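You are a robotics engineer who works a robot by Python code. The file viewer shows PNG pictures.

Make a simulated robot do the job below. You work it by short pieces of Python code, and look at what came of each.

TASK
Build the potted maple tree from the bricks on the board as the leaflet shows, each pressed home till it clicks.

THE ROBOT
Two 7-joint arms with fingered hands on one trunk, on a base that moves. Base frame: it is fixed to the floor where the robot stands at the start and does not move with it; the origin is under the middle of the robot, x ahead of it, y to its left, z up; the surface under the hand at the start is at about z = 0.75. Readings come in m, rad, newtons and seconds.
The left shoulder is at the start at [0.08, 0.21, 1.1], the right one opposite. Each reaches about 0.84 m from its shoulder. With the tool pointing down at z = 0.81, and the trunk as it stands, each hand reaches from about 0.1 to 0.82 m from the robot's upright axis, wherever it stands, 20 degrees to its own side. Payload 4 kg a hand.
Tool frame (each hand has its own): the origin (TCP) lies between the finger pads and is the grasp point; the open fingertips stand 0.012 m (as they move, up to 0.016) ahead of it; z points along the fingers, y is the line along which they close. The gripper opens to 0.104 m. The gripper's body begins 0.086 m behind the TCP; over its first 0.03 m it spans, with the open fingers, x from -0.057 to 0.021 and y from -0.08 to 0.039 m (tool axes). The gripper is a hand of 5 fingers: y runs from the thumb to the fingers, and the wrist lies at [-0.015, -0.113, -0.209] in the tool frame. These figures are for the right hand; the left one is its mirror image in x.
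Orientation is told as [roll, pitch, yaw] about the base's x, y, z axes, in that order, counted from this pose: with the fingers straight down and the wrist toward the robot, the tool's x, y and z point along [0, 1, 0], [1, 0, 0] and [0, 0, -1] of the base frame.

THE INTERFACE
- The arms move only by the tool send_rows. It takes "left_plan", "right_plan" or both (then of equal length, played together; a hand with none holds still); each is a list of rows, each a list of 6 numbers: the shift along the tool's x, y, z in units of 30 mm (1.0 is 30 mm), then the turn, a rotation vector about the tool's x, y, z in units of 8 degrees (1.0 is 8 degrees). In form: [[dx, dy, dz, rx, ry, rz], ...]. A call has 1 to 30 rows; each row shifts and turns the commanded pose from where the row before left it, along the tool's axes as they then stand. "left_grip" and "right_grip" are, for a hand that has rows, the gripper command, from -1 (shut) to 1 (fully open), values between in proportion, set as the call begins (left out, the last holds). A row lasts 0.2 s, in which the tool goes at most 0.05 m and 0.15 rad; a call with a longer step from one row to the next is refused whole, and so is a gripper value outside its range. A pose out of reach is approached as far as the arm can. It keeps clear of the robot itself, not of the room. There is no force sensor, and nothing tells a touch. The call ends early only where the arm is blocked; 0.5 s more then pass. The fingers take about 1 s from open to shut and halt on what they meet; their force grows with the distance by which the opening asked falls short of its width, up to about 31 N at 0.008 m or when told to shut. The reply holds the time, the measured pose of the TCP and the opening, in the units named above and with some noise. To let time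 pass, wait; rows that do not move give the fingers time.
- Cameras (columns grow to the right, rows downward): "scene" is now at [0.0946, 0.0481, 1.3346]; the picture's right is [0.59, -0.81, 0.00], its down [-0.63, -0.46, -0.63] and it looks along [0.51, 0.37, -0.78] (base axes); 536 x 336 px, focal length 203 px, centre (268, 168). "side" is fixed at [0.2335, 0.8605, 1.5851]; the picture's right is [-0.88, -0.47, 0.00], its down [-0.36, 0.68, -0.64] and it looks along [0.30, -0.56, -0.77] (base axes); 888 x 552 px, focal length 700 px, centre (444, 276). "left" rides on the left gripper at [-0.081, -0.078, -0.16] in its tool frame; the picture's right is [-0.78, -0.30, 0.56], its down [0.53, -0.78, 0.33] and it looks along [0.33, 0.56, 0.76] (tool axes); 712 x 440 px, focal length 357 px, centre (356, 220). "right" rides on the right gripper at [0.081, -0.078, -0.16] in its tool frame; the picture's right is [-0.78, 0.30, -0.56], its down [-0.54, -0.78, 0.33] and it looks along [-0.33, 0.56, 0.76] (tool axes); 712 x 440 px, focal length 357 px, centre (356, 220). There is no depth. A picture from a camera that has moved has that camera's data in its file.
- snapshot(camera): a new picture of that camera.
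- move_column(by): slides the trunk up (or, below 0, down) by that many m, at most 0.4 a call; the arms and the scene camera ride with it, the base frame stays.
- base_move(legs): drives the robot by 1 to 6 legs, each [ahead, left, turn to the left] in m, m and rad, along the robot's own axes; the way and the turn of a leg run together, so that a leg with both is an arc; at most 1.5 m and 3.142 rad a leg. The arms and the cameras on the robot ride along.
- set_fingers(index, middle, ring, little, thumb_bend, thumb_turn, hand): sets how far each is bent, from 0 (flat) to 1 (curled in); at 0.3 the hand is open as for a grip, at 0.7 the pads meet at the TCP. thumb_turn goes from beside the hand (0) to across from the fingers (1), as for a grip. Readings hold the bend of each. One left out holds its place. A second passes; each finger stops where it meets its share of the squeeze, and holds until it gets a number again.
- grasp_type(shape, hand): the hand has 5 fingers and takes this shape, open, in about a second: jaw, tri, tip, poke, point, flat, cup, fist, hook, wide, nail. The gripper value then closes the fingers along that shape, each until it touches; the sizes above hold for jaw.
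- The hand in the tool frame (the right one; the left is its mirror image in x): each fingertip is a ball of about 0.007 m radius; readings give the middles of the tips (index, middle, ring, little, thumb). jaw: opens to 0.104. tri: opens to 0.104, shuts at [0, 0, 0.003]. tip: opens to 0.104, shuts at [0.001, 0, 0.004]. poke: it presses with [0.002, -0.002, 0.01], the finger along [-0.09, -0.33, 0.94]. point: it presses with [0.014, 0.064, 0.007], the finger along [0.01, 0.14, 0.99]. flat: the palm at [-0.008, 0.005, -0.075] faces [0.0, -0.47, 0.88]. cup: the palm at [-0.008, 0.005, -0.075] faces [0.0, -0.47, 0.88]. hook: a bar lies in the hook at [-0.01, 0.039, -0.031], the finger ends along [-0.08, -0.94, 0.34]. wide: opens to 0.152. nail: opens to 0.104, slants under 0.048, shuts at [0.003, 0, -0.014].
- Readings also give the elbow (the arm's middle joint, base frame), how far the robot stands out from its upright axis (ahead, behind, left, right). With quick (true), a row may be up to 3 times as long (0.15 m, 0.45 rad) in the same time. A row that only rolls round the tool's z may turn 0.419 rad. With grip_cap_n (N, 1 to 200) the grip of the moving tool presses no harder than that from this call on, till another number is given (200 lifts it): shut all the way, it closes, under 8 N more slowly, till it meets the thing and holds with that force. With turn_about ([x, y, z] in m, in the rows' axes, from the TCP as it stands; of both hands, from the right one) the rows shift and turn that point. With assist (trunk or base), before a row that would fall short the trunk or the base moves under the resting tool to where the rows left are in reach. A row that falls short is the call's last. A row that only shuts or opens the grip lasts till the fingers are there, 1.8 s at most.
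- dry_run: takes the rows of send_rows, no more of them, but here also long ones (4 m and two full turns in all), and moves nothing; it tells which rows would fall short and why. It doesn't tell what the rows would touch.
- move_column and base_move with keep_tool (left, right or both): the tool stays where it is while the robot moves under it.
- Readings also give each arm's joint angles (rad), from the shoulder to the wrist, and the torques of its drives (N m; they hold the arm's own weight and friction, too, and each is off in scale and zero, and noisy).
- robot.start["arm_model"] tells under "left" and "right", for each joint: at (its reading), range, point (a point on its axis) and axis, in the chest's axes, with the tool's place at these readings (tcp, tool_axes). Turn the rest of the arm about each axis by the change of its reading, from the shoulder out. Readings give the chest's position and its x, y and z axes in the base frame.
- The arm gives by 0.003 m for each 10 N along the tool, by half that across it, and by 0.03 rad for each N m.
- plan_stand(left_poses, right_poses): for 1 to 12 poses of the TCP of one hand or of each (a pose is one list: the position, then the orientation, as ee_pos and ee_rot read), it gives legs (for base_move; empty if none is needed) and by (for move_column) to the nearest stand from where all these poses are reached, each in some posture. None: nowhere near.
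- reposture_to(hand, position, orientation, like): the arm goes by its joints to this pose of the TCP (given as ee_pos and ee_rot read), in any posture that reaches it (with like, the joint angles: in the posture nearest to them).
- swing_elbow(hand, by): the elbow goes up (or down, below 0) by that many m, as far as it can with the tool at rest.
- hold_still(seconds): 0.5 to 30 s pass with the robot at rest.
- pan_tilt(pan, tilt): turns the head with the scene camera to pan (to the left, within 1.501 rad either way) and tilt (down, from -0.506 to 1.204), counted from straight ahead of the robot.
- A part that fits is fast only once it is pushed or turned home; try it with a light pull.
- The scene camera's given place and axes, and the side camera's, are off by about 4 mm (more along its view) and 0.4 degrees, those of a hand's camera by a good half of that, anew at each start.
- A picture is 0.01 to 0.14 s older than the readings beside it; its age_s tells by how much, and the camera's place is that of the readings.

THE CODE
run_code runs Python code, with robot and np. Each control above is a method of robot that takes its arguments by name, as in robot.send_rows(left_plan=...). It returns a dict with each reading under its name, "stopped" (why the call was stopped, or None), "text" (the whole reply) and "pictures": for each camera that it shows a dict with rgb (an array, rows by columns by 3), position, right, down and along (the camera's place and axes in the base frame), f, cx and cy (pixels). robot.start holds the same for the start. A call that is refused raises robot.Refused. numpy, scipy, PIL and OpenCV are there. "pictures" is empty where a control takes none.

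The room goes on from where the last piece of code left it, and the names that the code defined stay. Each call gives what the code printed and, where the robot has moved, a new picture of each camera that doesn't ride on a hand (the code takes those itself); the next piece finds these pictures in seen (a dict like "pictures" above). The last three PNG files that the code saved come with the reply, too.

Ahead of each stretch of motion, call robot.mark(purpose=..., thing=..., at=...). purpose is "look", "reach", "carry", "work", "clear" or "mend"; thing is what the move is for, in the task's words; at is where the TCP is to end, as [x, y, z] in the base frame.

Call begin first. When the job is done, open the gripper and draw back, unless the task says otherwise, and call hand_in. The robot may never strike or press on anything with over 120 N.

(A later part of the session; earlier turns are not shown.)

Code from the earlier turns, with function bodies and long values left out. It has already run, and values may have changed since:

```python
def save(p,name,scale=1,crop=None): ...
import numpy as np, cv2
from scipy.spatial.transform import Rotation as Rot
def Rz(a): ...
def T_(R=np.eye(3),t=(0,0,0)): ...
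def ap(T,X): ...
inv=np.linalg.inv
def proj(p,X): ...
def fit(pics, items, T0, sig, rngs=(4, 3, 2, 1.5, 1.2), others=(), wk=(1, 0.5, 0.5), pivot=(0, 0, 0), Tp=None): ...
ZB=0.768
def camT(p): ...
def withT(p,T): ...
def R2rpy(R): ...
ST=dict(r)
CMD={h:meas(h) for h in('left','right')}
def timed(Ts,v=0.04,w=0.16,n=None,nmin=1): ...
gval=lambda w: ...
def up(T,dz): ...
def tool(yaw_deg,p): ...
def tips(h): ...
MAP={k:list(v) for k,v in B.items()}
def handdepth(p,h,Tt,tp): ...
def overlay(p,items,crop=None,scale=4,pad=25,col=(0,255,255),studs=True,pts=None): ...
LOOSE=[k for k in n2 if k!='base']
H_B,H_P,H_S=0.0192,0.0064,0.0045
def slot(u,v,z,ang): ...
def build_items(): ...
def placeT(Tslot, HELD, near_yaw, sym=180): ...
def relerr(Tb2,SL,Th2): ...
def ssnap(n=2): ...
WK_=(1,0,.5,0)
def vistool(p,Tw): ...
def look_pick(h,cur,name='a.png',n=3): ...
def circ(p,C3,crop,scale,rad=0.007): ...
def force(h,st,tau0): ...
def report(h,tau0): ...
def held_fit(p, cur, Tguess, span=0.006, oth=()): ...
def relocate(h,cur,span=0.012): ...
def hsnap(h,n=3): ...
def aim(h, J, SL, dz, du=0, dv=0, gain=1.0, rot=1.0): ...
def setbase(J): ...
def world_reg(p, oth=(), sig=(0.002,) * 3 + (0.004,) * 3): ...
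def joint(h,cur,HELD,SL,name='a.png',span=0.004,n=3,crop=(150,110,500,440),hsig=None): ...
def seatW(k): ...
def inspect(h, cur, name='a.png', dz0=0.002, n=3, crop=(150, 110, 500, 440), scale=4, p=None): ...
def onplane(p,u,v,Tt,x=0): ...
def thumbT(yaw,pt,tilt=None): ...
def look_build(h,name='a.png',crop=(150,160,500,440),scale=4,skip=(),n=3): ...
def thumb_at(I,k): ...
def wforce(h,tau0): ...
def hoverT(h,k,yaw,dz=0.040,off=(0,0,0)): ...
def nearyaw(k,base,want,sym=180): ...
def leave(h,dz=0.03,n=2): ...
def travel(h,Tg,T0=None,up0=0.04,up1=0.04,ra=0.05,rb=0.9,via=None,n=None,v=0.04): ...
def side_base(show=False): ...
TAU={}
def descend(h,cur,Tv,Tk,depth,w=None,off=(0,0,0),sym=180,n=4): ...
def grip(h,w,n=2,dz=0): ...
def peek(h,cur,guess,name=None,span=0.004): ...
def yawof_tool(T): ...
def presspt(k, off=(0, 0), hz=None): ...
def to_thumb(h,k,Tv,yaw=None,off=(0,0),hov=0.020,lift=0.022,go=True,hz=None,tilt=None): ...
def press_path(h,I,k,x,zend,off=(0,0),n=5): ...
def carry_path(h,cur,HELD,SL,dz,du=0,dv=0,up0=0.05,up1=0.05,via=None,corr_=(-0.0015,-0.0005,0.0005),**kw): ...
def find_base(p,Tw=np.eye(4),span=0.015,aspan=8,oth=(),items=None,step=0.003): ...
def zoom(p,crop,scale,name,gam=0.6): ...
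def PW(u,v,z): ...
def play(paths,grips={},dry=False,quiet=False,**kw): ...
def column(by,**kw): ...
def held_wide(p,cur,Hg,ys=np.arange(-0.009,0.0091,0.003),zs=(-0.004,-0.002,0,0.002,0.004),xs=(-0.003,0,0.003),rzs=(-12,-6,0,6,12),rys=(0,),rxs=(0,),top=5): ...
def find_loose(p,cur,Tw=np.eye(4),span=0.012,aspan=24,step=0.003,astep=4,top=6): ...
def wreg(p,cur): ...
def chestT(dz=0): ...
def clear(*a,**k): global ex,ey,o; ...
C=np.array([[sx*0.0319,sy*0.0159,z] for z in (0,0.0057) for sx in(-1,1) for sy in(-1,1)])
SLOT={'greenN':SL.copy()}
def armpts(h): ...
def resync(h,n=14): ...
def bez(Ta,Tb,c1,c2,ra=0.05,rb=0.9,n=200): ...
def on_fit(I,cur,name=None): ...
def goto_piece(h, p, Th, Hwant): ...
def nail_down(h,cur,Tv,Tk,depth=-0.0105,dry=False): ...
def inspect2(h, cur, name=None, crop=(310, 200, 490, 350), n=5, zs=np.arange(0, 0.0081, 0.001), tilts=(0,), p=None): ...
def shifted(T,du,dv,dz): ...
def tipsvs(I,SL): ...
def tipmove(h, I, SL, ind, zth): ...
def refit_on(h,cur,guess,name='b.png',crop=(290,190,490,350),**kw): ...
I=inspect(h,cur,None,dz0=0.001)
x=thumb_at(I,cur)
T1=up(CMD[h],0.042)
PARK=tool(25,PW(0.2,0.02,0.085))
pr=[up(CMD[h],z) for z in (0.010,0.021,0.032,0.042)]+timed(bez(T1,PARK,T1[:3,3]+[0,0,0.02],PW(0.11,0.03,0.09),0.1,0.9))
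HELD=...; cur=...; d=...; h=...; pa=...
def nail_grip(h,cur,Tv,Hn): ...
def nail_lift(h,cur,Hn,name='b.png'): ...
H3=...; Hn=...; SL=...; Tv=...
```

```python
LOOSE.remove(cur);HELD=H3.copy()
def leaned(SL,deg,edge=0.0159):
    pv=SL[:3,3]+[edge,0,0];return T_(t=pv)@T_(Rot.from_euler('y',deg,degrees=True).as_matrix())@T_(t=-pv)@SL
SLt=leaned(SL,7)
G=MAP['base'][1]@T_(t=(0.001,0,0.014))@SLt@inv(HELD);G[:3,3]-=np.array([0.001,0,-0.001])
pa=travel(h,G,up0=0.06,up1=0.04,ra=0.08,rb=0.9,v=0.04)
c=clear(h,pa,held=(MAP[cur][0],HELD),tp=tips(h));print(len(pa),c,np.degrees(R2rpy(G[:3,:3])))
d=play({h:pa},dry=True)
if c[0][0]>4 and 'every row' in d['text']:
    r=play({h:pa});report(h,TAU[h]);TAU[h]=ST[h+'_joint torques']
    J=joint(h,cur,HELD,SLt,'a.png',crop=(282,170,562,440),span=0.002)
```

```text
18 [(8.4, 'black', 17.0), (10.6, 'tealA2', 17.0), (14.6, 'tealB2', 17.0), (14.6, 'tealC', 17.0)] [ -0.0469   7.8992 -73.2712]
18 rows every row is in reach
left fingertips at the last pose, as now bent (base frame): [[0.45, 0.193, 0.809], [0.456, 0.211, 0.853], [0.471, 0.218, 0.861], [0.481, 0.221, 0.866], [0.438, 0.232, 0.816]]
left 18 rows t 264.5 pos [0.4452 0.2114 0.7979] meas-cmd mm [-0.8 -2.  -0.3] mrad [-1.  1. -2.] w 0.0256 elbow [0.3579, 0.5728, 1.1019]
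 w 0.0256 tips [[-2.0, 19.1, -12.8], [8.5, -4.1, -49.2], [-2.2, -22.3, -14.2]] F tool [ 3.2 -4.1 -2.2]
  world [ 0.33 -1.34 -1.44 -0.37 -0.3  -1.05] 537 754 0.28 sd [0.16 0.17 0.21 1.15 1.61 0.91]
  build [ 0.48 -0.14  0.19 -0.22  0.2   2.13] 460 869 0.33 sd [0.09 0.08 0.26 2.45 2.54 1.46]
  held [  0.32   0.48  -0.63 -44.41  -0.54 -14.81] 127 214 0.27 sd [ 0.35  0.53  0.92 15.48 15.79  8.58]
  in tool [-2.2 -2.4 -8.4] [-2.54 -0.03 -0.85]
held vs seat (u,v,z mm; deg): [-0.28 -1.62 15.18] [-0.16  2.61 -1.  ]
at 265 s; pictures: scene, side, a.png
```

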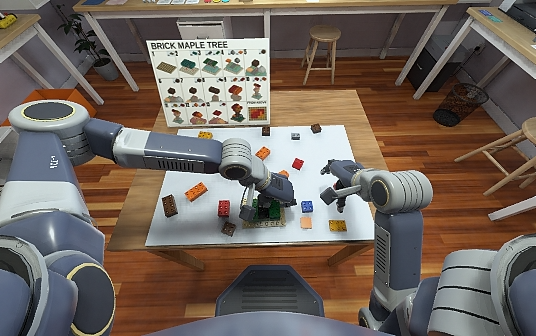

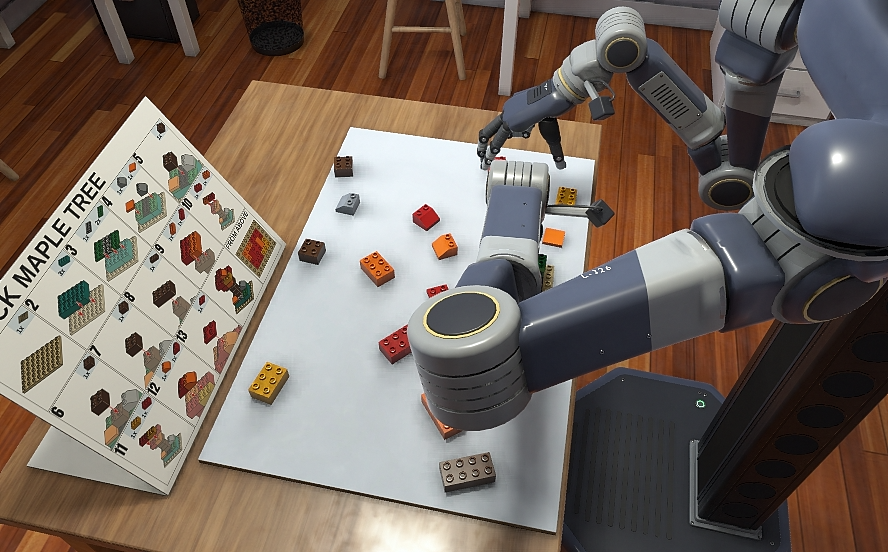

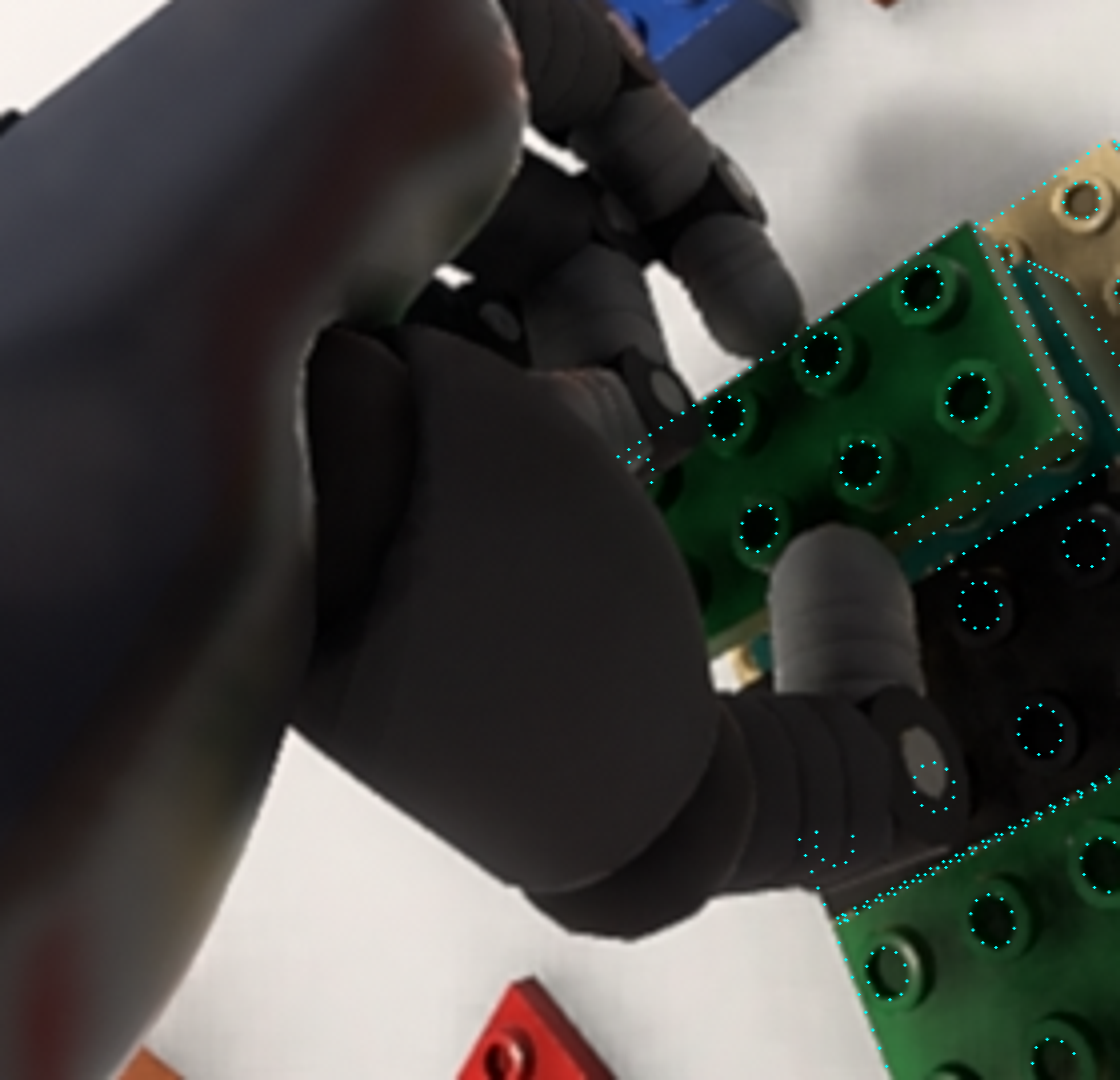

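```python
setbase(J)
pr_=hsnap('right',3);Tm=inv(J['Tw'])@J['Th']
print(proj(pr_,ap(Tm,C[:4])))
save(overlay(pr_,[(s_,MAP['base'][1]@t) for s_,t in build_items()]+[(MAP[cur][0],Tm)],(0,140,300,440),3),'a.png')
s=ssnap(3);save(overlay(s,[(MAP[cur][0],Tm)],(500,220,600,310),9),'b.png')
```

```text
[[  37.2243   82.7057]
 [  95.4037  132.6087]
 [-116.0858  159.7162]
 [ -30.7115  216.0876]]
at 265 s; pictures: a.png, b.png
```

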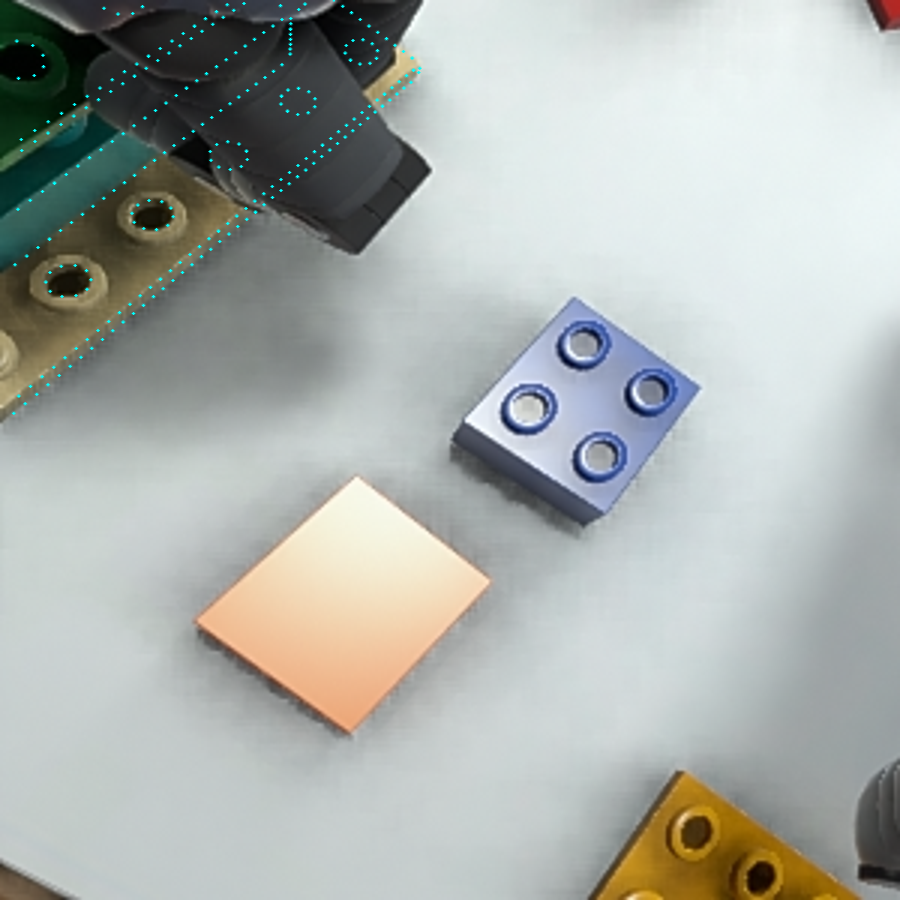

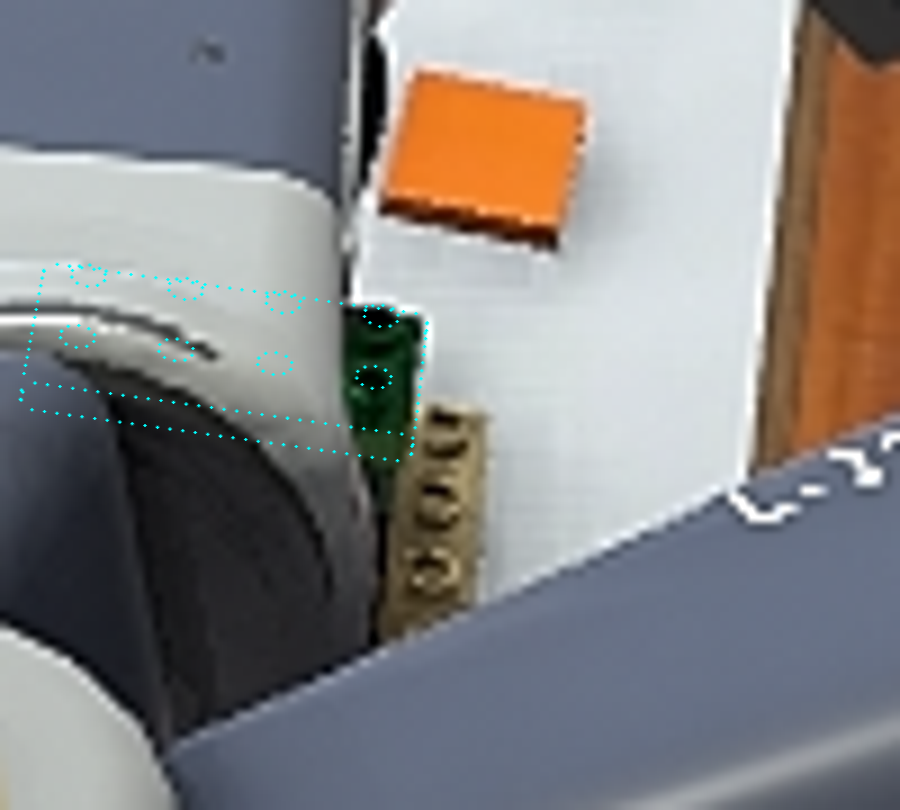

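```python
def second_views(h,J,cur,use=('other','side'),n=3):
    # other cameras, re-expressed in the frame of J's picture through the build and the loose bricks
    out=[];Tw=J['Tw'];oh='right' if h=='left' else 'left'
    items=[(s_,J['Tb']@t) for s_,t in build_items()];lo=[(MAP[k][0],Tw@MAP[k][1]) for k in LOOSE]
    for c in use:
        q=hsnap(oh,n) if c=='other' else ssnap(n)
        q=withT(q,Tw@camT(q))
        hd=handdepth(q,h,J['p']['tool'],J['p']['tips']);q['hd']=np.minimum(q['hd'],hd) if 'hd' in q else hd;q['mask']=q['hd']<5
        oth=[(MAP[cur][0],J['Th'])];pv=J['Th'][:3,3]
        T1,i1=fit([q],items+lo,np.eye(4),(.002,)*3+(.003,)*3,(4,3,2,1.5,1.2),others=oth,wk=WK_,pivot=pv)
        q=withT(q,inv(T1)@camT(q))
        T2,i2=fit([q],items,np.eye(4),(.0006,.0006,.0003,.0005,.0005,.002),(1.5,1.2),others=oth,wk=WK_,pivot=pv)
        q=withT(q,inv(T2)@camT(q));print('  ',c,np.round(i1['x']*1000,1),i1['good'],'build',np.round(i2['x']*1000,1),i2['good'],i2['n']);out.append(q)
    return out
def refine(h,J,cur,SL,use=('other',),name=None):
    V=second_views(h,J,cur,use);sh=MAP[cur][0];items=[(s_,J['Tb']@t) for s_,t in build_items()]
    Th,i=fit([J['p']]+V,[(sh,np.eye(4))],J['Th'],(.002,.002,.002,.05,.05,.05),(2.5,2,1.5,1.2,1.2),others=items,wk=WK_,pivot=(0,0,sh.h*0.6))
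    K=dict(J);K['Th']=Th;K['H']=inv(J['p']['tool'])@Th;print('  multi',i['good'],i['n'],'sd',np.round(i['sd']*1000,2),'in tool',np.round(K['H'][:3,3]*1000,1));K['x']=relerr(J['Tb'],SL,Th);K['V']=V
    if name:
        q=V[0];c=proj(q,Th[None,:3,3])[0];x0=int(np.clip(c[0]-80,0,q['rgb'].shape[1]-160));y0=int(np.clip(c[1]-70,0,q['rgb'].shape[0]-140))
        save(overlay(q,items+[(sh,Th)],(x0,y0,x0+160,y0+140),6),name)
    return K
K=refine(h,J,cur,SLt,name='a.png')
```

```text
other [-0.2  0.1  0.2 -0.4 -0.4  0.7] 766 build [ 0.1  0.   0.  -0.  -0.   0.2] 88 134
  multi 136 279 sd [ 0.16  0.15  0.28 13.58 14.86  8.34] in tool [-2.4 -2.7 -8.9]
held vs seat (u,v,z mm; deg): [-0.51 -1.82 15.72] [-0.28  3.12 -1.02]
at 265 s; pictures: a.png
```

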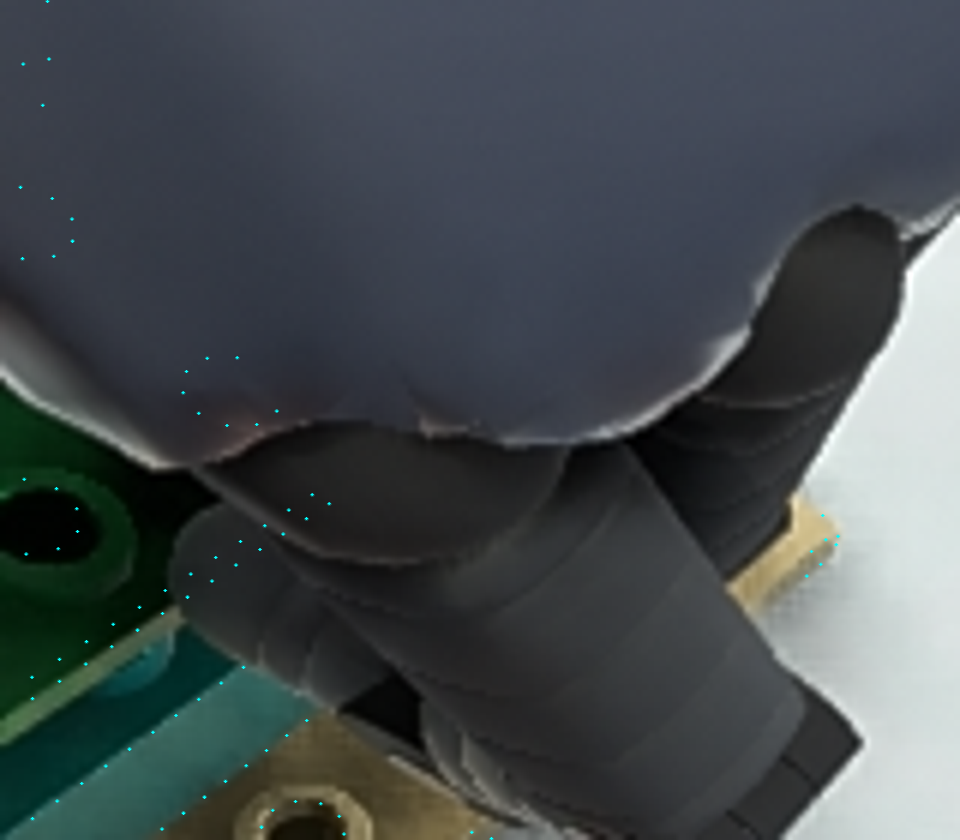

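```python
def refine(h,J,cur,SL,use=('other',),name=None,V=None):
    V=V or second_views(h,J,cur,use);sh=MAP[cur][0];items=[(s_,J['Tb']@t) for s_,t in build_items()]
    los=J['Th'][:3,3]-camT(J['p'])[:3,3];los/=np.linalg.norm(los);res=[]
    for d_ in np.arange(-0.003,0.0041,0.001):
        T=J['Th'].copy();T[:3,3]+=los*d_
        Th,i=fit([J['p']]+V,[(sh,np.eye(4))],T,(.001,.001,.001,.04,.04,.04),(1.5,1.2,1.2),others=items,wk=WK_,pivot=(0,0,sh.h*0.6));res.append((i['good'],round(d_*1000),Th,i))
    print('  ',[(a[1],int(a[0])) for a in res]);_,_,Th,i=max(res,key=lambda a:a[0])
    K=dict(J);K['Th']=Th;K['H']=inv(J['p']['tool'])@Th;print('  multi',i['good'],i['n'],'sd',np.round(i['sd']*1000,2),'in tool',np.round(K['H'][:3,3]*1000,1));K['x']=relerr(J['Tb'],SL,Th);K['V']=V
    if name:
        q=V[0];c=proj(q,Th[None,:3,3])[0];x0=int(np.clip(c[0]-80,0,q['rgb'].shape[1]-160));y0=int(np.clip(c[1]-50,0,q['rgb'].shape[0]-140))
        save(overlay(q,items+[(sh,Th)],(x0,y0,x0+160,y0+140),6),name)
    return K
K=refine(h,J,cur,SLt,name='a.png',V=K['V'])
```

```text
[(-3, 113), (-2, 134), (-1, 137), (0, 137), (1, 148), (2, 144), (3, 111), (4, 109)]
  multi 148 279 sd [ 0.15  0.14  0.28 13.36 14.07  7.83] in tool [-1.8 -1.8 -7.4]
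held vs seat (u,v,z mm; deg): [ 0.2  -1.24 14.1 ] [-0.02  2.41 -1.  ]
at 265 s; pictures: a.png
```

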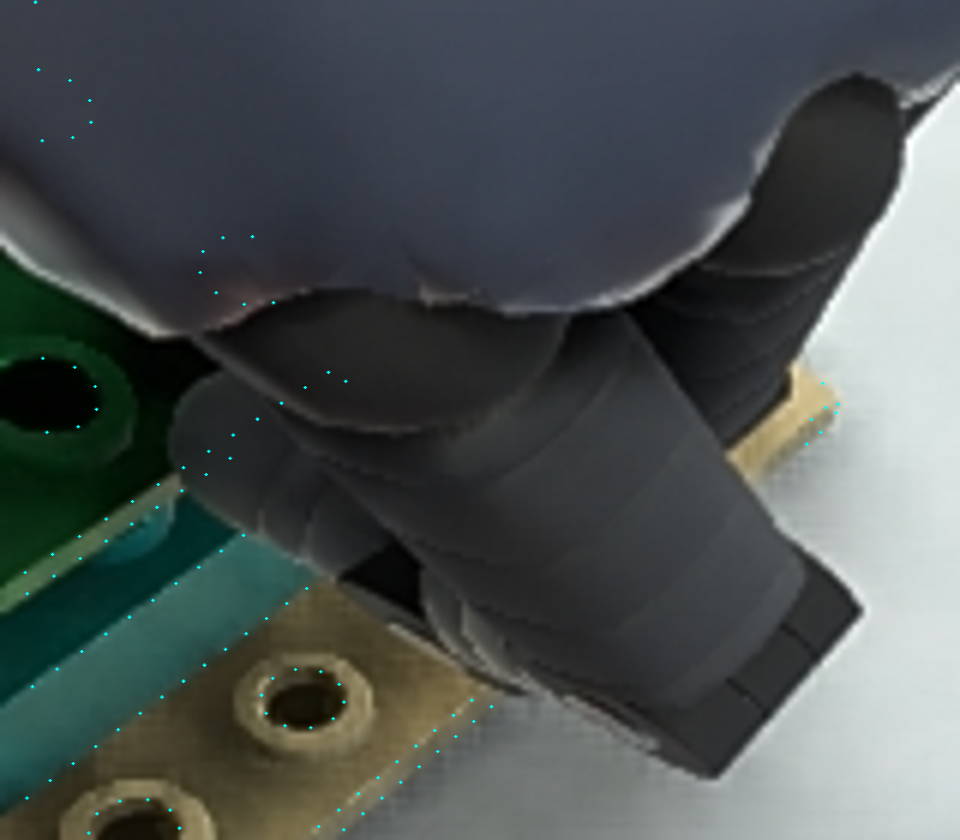

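```python
SLt=leaned(SL,8)
r=play({h:[aim(h,K,SLt,0.010,0.0002,0),aim(h,K,SLt,0.0065,0.0002,0)]});report(h,TAU[h])
J=joint(h,cur,K['H'],SLt,None,span=0.002,n=4);K=refine(h,J,cur,SLt,name='a.png')
```

```text
left 2 rows t 265.2 pos [0.4485 0.215  0.7891] meas-cmd mm [ 1.3  1.4 -1.8] mrad [-4.  4. -0.] w 0.0256 elbow [0.3484, 0.5818, 1.0929]
 w 0.0256 tips [[-2.0, 19.1, -12.8], [8.5, -4.1, -49.2], [-2.2, -22.3, -14.2]] F tool [ 0.5 -0.3 -0.1]
  world [ 0.38 -0.77 -0.3   0.37 -1.45 -1.75] 550 787 0.28 sd [0.16 0.17 0.2  1.1  1.54 0.9 ]
  build [-0.05  0.03  0.12 -0.53  0.72  0.18] 435 839 0.34 sd [0.09 0.08 0.25 2.45 2.38 1.39]
  held [ 0.16 -0.19  0.49 -2.65  4.68 -2.4 ] 127 217 0.24 sd [ 0.37  0.57  0.92 14.97 16.25  9.24]
  in tool [-1.9 -1.9 -7.9] [-0.15  0.27 -0.14]
held vs seat (u,v,z mm; deg): [-1.74  1.16  7.08] [ 0.09 -0.03 -0.16]
   other [-0.1  0.   0.3 -0.1 -0.3  0.5] 774 build [ 0.1  0.   0.  -0.  -0.   0.1] 91 143
   [(-3, 122), (-2, 138), (-1, 136), (0, 152), (1, 150), (2, 115), (3, 116), (4, 116)]
  multi 152 293 sd [ 0.15  0.16  0.29 13.04 14.77  8.34] in tool [-1.7 -1.7 -7.5]
held vs seat (u,v,z mm; deg): [-1.54  1.32  6.69] [ 0.24 -0.23 -0.13]
at 265 s; pictures: scene, side, a.png
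```

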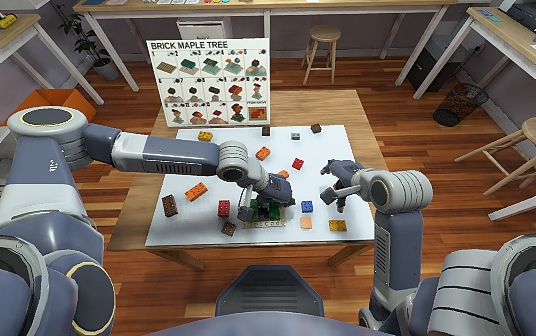

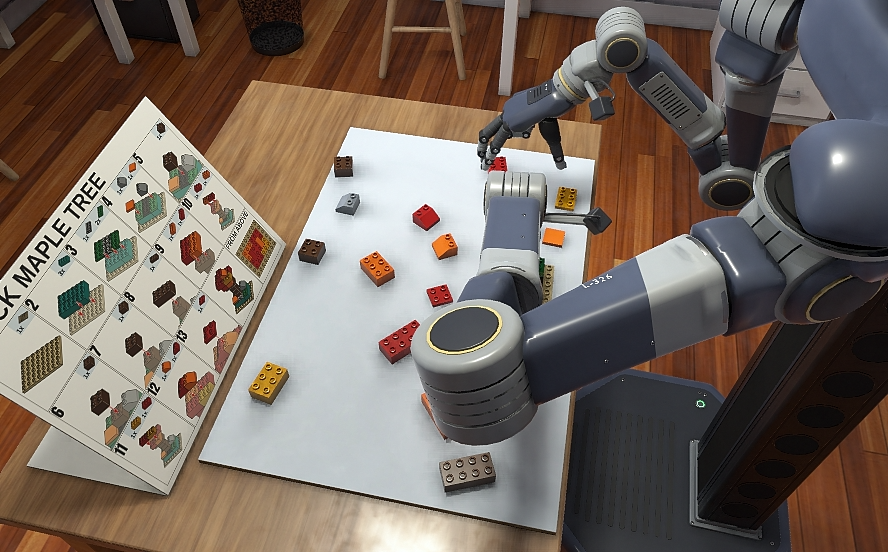

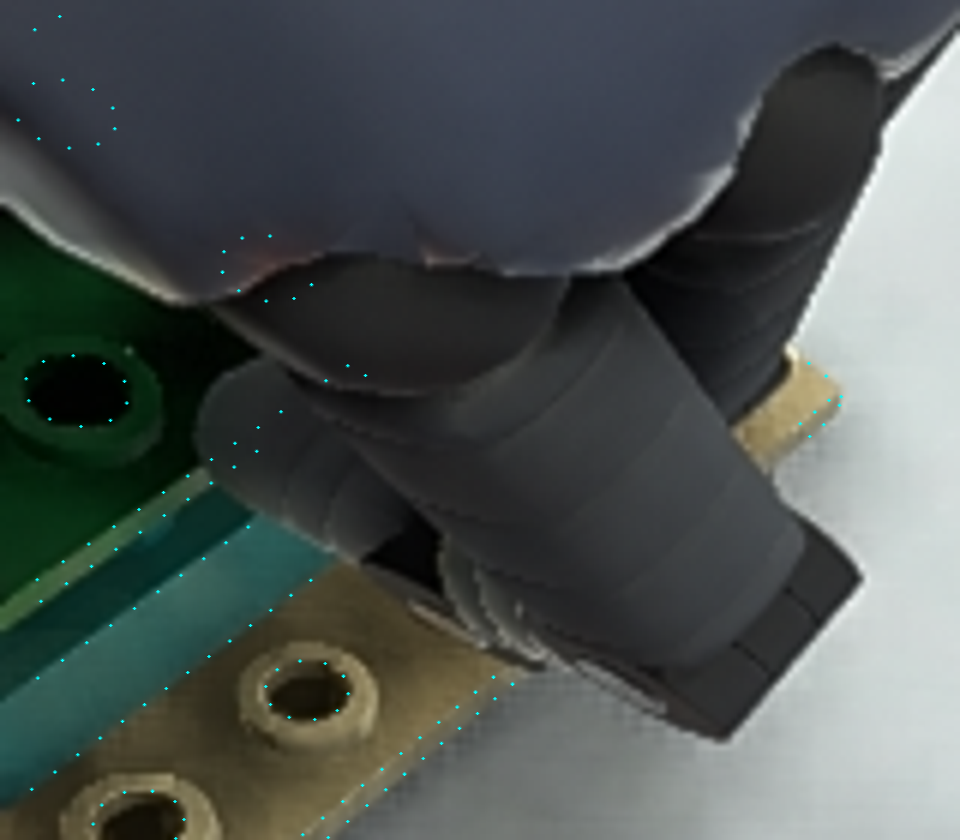

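```python
def nudge(h,K,dz,gain=0.6,du=0,dv=0,n=2):
    x=K['x'];d=K['Tb'][:3,:3]@np.array([(du-x[0])*gain,(dv-x[1])*gain,0]);T1=CMD[h].copy();T1[:3,3]+=d
    return [up(T1,(dz-x[2])*(i+1)/n) for i in range(n)]
r=play({h:nudge(h,K,0.005,0.65,0.0002)});report(h,TAU[h])
J=joint(h,cur,K['H'],SLt,None,span=0.002,n=4);K=refine(h,J,cur,SLt,name='a.png')
```

```text
left 2 rows t 265.8 pos [0.4466 0.2122 0.7904] meas-cmd mm [-0.2 -0.1  1.2] mrad [-4.  4. -0.] w 0.0256 elbow [0.3519, 0.5791, 1.0936]
 w 0.0256 tips [[-2.0, 19.1, -12.8], [8.5, -4.1, -49.2], [-2.2, -22.3, -14.2]] F tool [ 0.2 -0.7 -1. ]
  world [ 0.55 -0.56 -0.45 -0.57 -0.25  0.03] 542 766 0.29 sd [0.16 0.17 0.21 1.13 1.56 0.91]
  build [-0.04  0.05  0.2  -0.19  0.14 -0.12] 440 784 0.32 sd [0.1  0.08 0.26 2.43 2.51 1.43]
  held [ 0.25 -0.39  0.46 -7.51 -7.48  0.58] 130 215 0.27 sd [ 0.35  0.56  0.91 14.46 15.4   8.76]
  in tool [-2.  -2.1 -8. ] [-0.43 -0.43  0.03]
held vs seat (u,v,z mm; deg): [-0.26 -0.74  6.95] [-0.26  0.27 -0.  ]
   other [-0.1  0.   0.4 -0.  -0.4  0.7] 766 build [ 0.1 -0.   0.  -0.  -0.   0.2] 88 137
   [(-3, 125), (-2, 140), (-1, 142), (0, 157), (1, 152), (2, 150), (3, 115), (4, 110)]
  multi 157 288 sd [ 0.15  0.15  0.28 12.61 13.98  8.  ] in tool [-1.8 -1.8 -7.5]
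held vs seat (u,v,z mm; deg): [-0.01 -0.54  6.43] [-0.13  0.02  0.03]
at 266 s; pictures: scene, side, a.png
```

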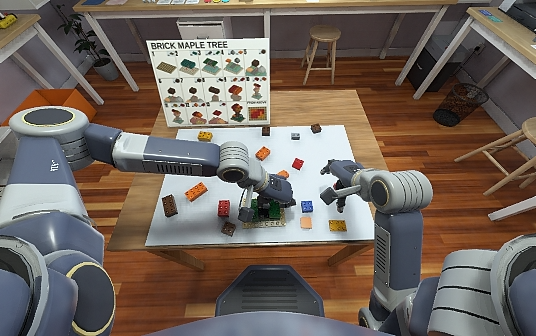

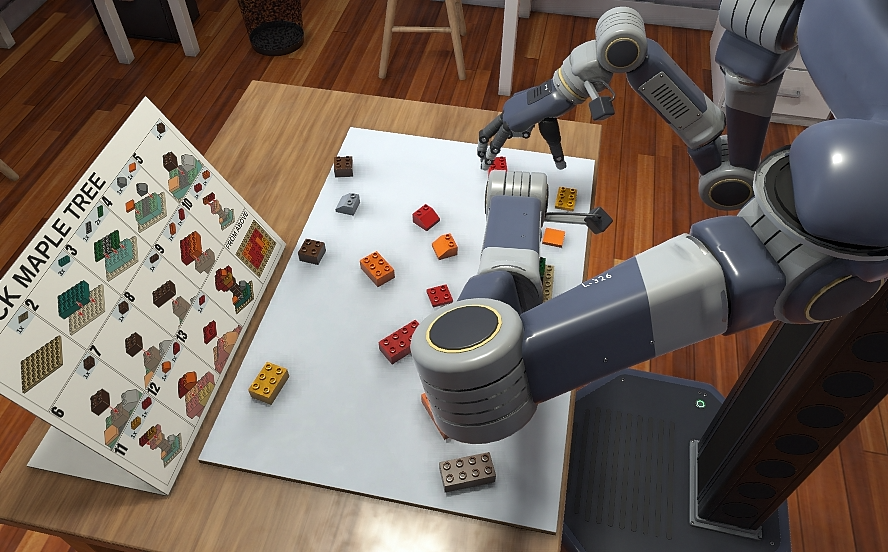

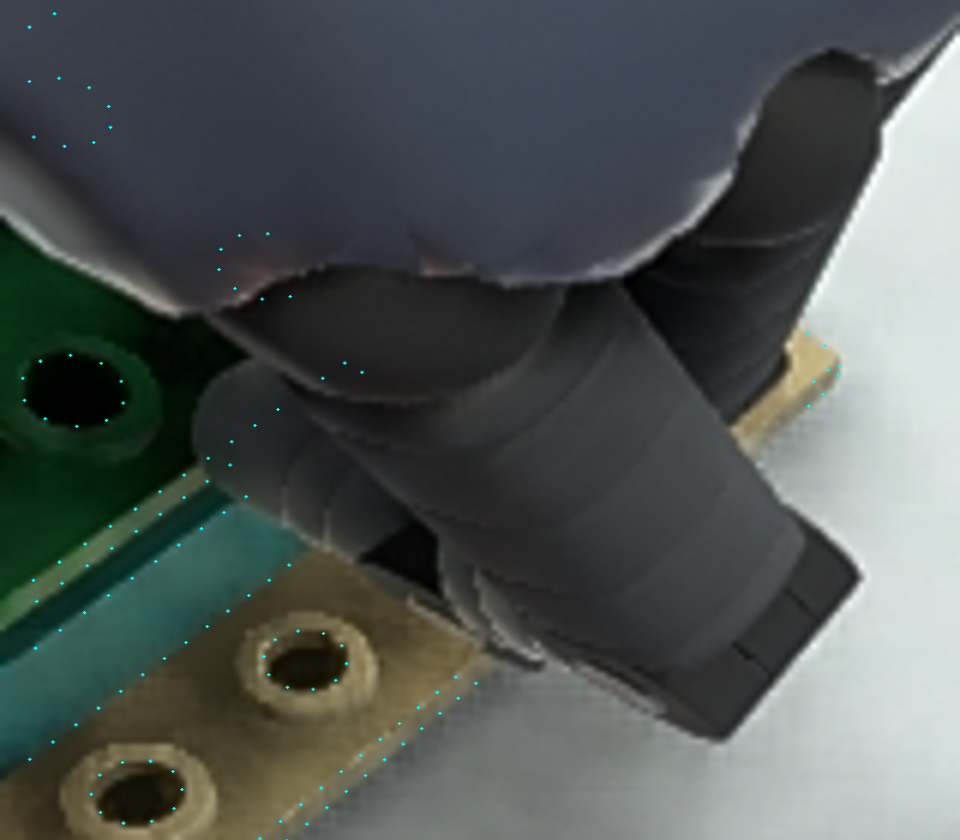

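```python
TAU[h]=ST[h+'_joint torques']
r=play({h:nudge(h,K,0.0016,0.4,0.0002)});report(h,TAU[h])
J=joint(h,cur,K['H'],SLt,None,span=0.002,n=4);K=refine(h,J,cur,SLt,name='a.png');print(np.round(tipsvs(K,SL)*1000,1))
save(overlay(K['p'],[(MAP[cur][0],K['Th'])],(310,200,490,350),6),'b.png')
```

```text
left 2 rows t 266.5 pos [0.4473 0.2121 0.7859] meas-cmd mm [ 0.3 -0.2  1.5] mrad [-4.  4. -0.] w 0.0259 elbow [0.3489, 0.5811, 1.0883]
 w 0.0259 tips [[-2.0, 19.1, -12.8], [8.5, -4.1, -49.2], [-2.2, -22.3, -14.2]] F tool [ 0.1 -0.2 -1.4]
  world [ 0.17 -0.22 -0.96 -0.01 -0.27 -1.53] 534 773 0.28 sd [0.16 0.17 0.2  1.11 1.52 0.9 ]
  build [-0.08 -0.04  0.21 -0.14  0.2  -1.26] 423 790 0.32 sd [0.1  0.08 0.26 2.46 2.47 1.46]
  held [-0.15 -0.06  0.33 -0.7  -0.03 -3.41] 121 214 0.3 sd [ 0.37  0.63  1.01 14.74 16.41  9.28]
  in tool [-1.7 -1.8 -7.8] [-0.04 -0.   -0.2 ]
held vs seat (u,v,z mm; deg): [-0.04 -0.47  2.94] [-0.11  0.04 -0.11]
   other [-0.1  0.1  0.4  0.  -0.7  0.8] 761 build [ 0.1  0.   0.  -0.  -0.   0.1] 82 149
   [(-3, 130), (-2, 130), (-1, 130), (0, 146), (1, 144), (2, 128), (3, 126), (4, 114)]
  multi 146 289 sd [ 0.14  0.15  0.28 12.43 14.51  7.99] in tool [-1.6 -1.7 -7.6]
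held vs seat (u,v,z mm; deg): [ 0.07 -0.38  2.72] [-0.01 -0.16 -0.08]
[[ 21.5  -1.    7.7]
 [-19.5  -0.7  13.8]]
at 266 s; pictures: scene, side, a.png, b.png
```

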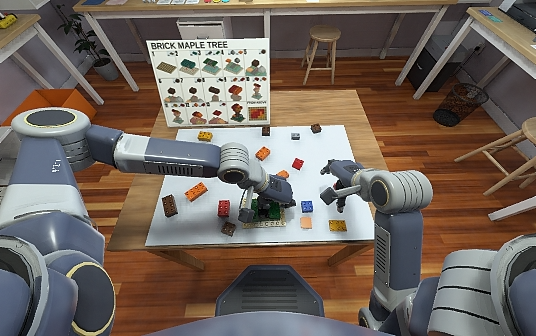

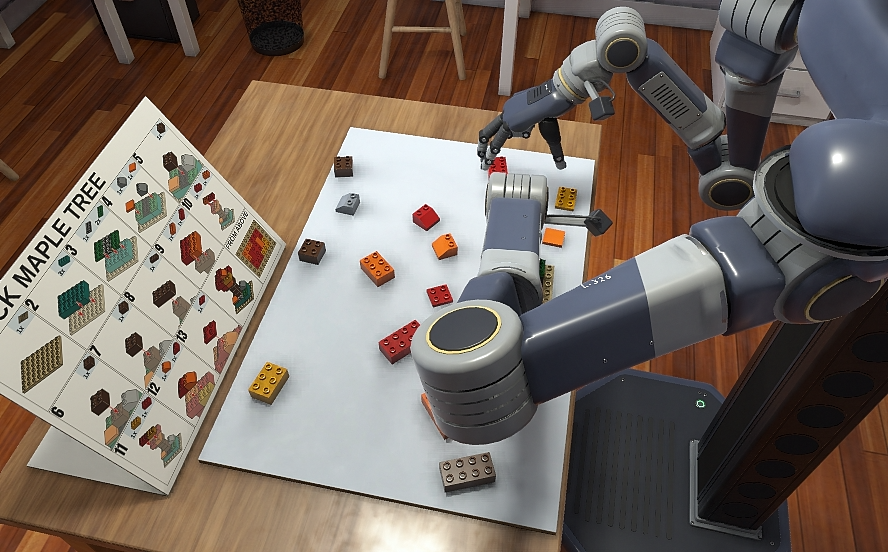

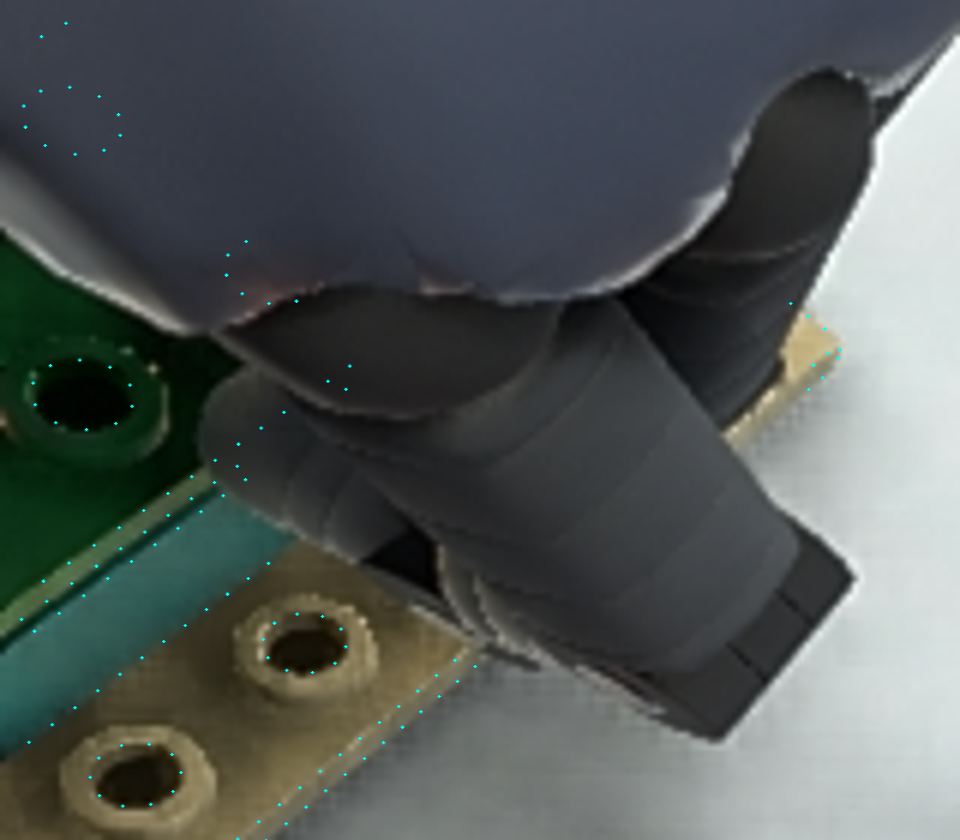

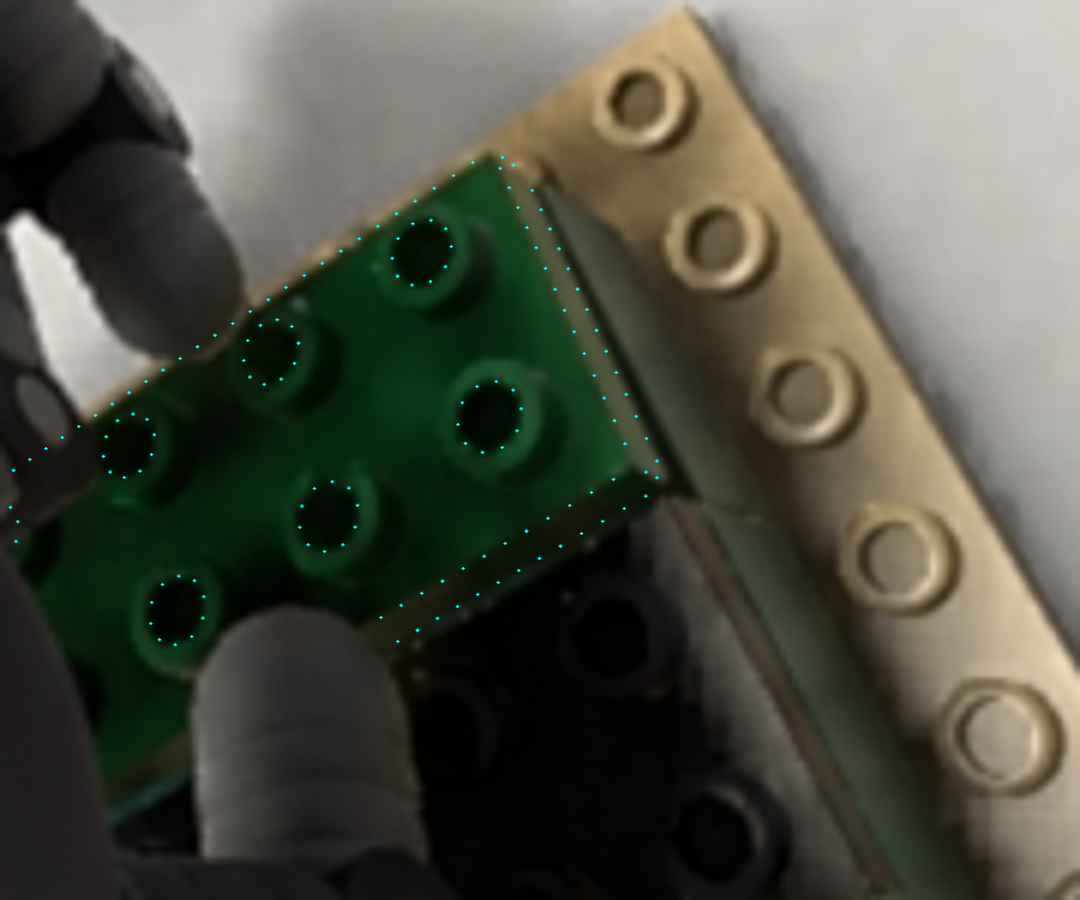

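```python
tv=tipsvs(K,SL)
G=tipmove(h,K,SL,tv[0]+[-0.0002,0.0002,-0.0028],tv[1][2]-0.0012)
r=play({h:[G]});report(h,TAU[h])
J=joint(h,cur,K['H'],SLt,None,span=0.002,n=4);K=refine(h,J,cur,SLt,name='a.png');print(np.round(tipsvs(K,SL)*1000,1))
print(np.round(ap(inv(K['Tb']@T_(t=SL[:3,3]))@K['Th'],C[:4])*1000,1))
save(overlay(K['p'],[(MAP[cur][0],K['Th'])],(310,200,490,350),6),'b.png')
```

```text
left 1 rows t 267.1 pos [0.4474 0.2125 0.7853] meas-cmd mm [ 0.4 -0.4  2.9] mrad [-5. -1. -2.] w 0.0254 elbow [0.3569, 0.5732, 1.0921]
 w 0.0254 tips [[-3.0, 18.6, -13.2], [9.1, -4.4, -49.7], [-2.2, -22.3, -14.2]] F tool [ 1.1 -1.3 -3.3]
  world [ 0.65 -0.59 -1.34  0.75 -0.57  0.26] 533 814 0.28 sd [0.15 0.16 0.19 1.06 1.25 0.85]
  build [ 0.05 -0.06  0.17  0.21  0.38 -0.71] 448 836 0.32 sd [0.08 0.08 0.25 2.41 2.32 1.41]
  held [ 0.2  -0.59  0.37 35.39 -0.87 -0.46] 123 214 0.29 sd [ 0.37  0.61  0.98 15.92 16.42  9.13]
  in tool [-1.8 -2.2 -8. ] [ 2.03 -0.05 -0.03]
held vs seat (u,v,z mm; deg): [-0.16 -0.45  2.66] [ 0.05 -0.16 -0.06]
   other [-0.1  0.2  0.3 -0.5 -0.5  0.5] 767 build [ 0.1  0.1  0.  -0.  -0.   0.2] 80 144
   [(-3, 124), (-2, 123), (-1, 122), (0, 146), (1, 142), (2, 126), (3, 120), (4, 109)]
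  multi 146 293 sd [ 0.14  0.14  0.29 13.46 14.52  7.62] in tool [-1.7 -2.  -7.7]
held vs seat (u,v,z mm; deg): [-0.01 -0.34  2.3 ] [ 0.08 -0.75 -0.05]
[[ 21.3  -1.9   7. ]
 [-19.   -0.6  14. ]]
[[-15.6  31.6   6.6]
 [ 15.9  31.5   2.6]
 [-15.7 -32.2   6.5]
 [ 15.9 -32.3   2.5]]
at 267 s; pictures: scene, side, a.png, b.png
```

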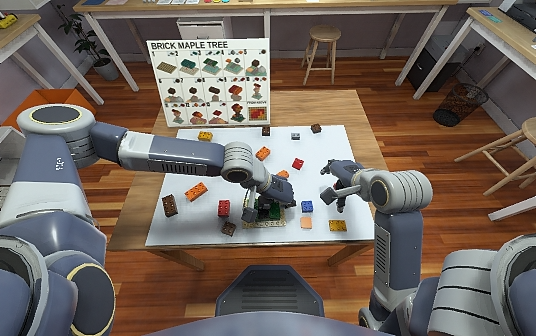

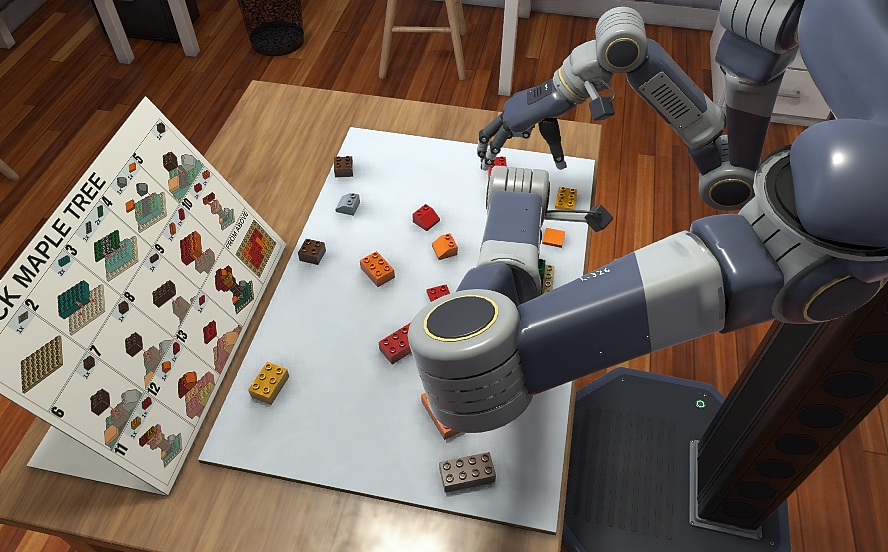

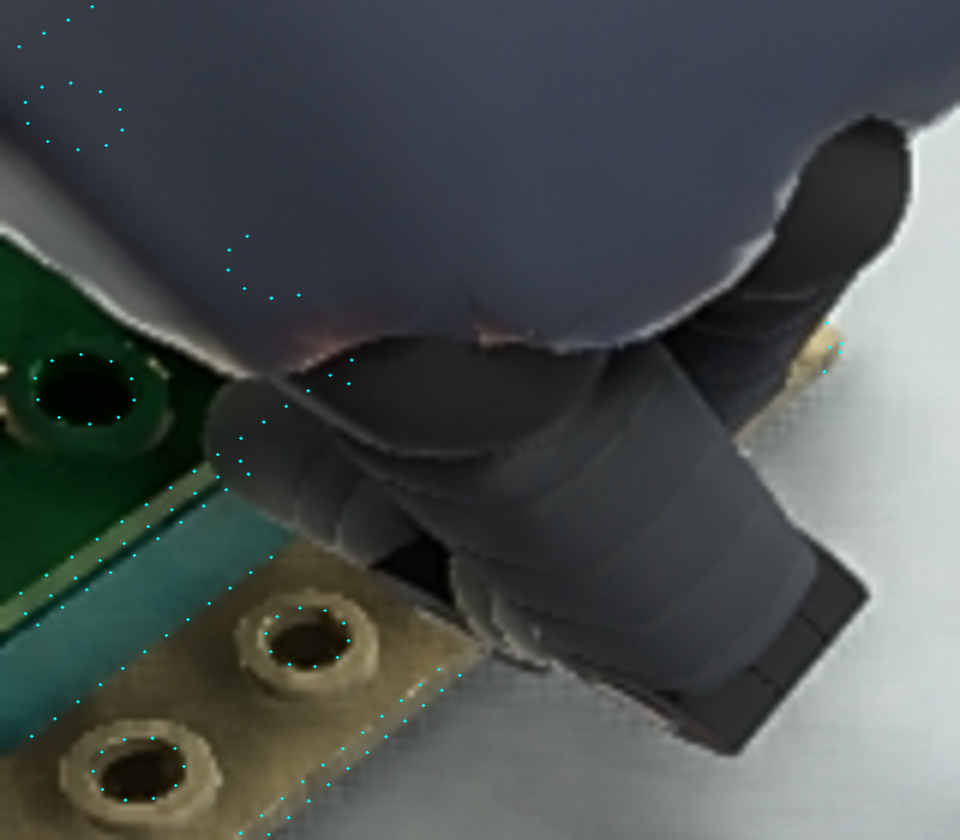

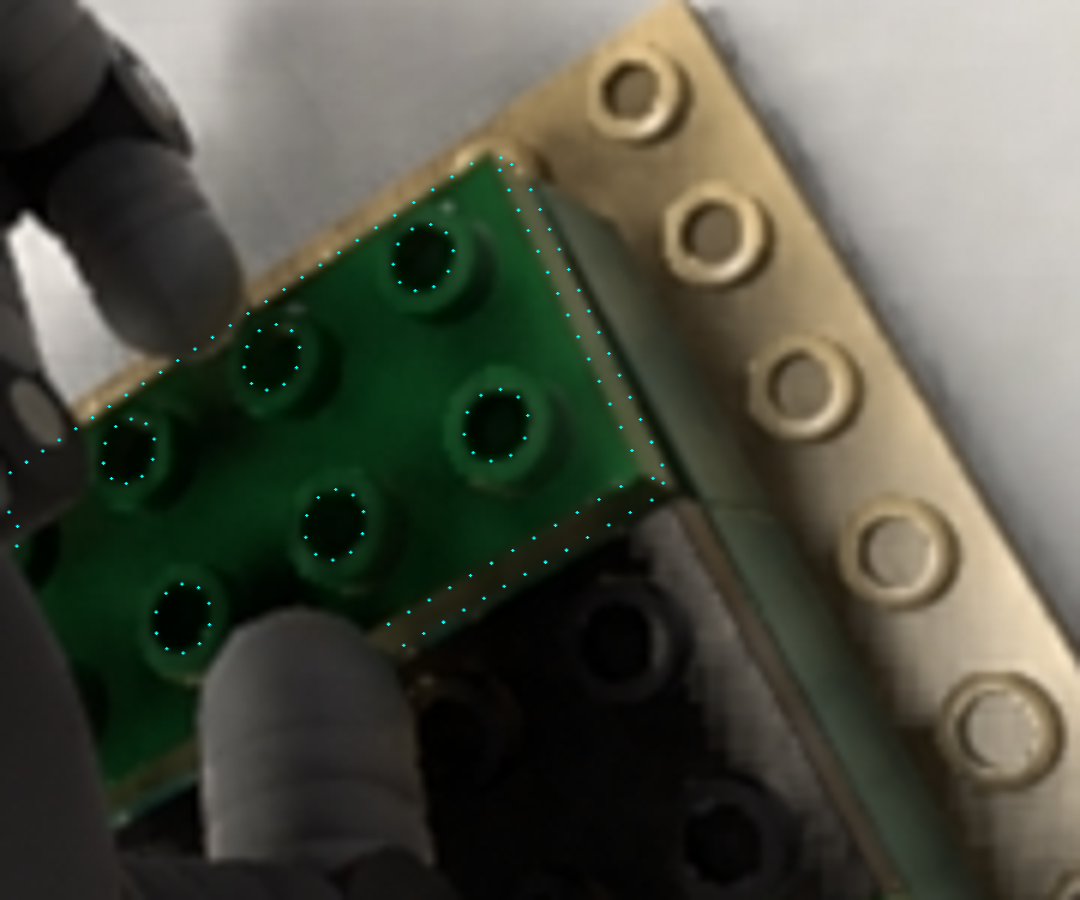

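```python
r=play({h:[CMD[h],up(CMD[h],0.0005)]},{h:gval(0.044)});report(h,TAU[h]);SLOT[cur]=SL.copy()
I=refit_on(h,cur,up(SL,0.004),ys=(-.004,-.002,0,.002),xs=(-.002,0,.002),zs=(-.001,0,.001),rzs=(-5,0,5),rxs=(0,7));zoom(I['p'],(290,190,490,350),6,'a.png',0.45)
```

```text
left 2 rows t 269.5 pos [0.4462 0.2103 0.7836] meas-cmd mm [-0.8 -2.6  0.7] mrad [ 1. -2.  0.] w 0.044 elbow [0.3572, 0.5694, 1.096]
 w 0.044 tips [[-0.9, 28.9, -14.5], [8.3, -4.4, -46.7], [-1.1, -27.4, -16.0]] F tool [0.9 1.2 1.9]
  world [-0.7 -0.6 -1.2  1.1  1.3  0.6] 526 build [-0.2 -1.2  0.2 -0.6 -0.1 12.7] 168 863
  wide: in tool [-2.5 -0.8 -7.9] rot vs guess (tool axes) [ 7.9  2.6 -1.1] 60 242
held vs seat (u,v,z mm; deg): [ 1.99 -1.65  3.14] [2.93 7.85 0.71]
  tips [[32.4, -0.8, 5.0], [-23.0, 0.3, 15.2]]
at 270 s; pictures: scene, side, b.png, a.png
```

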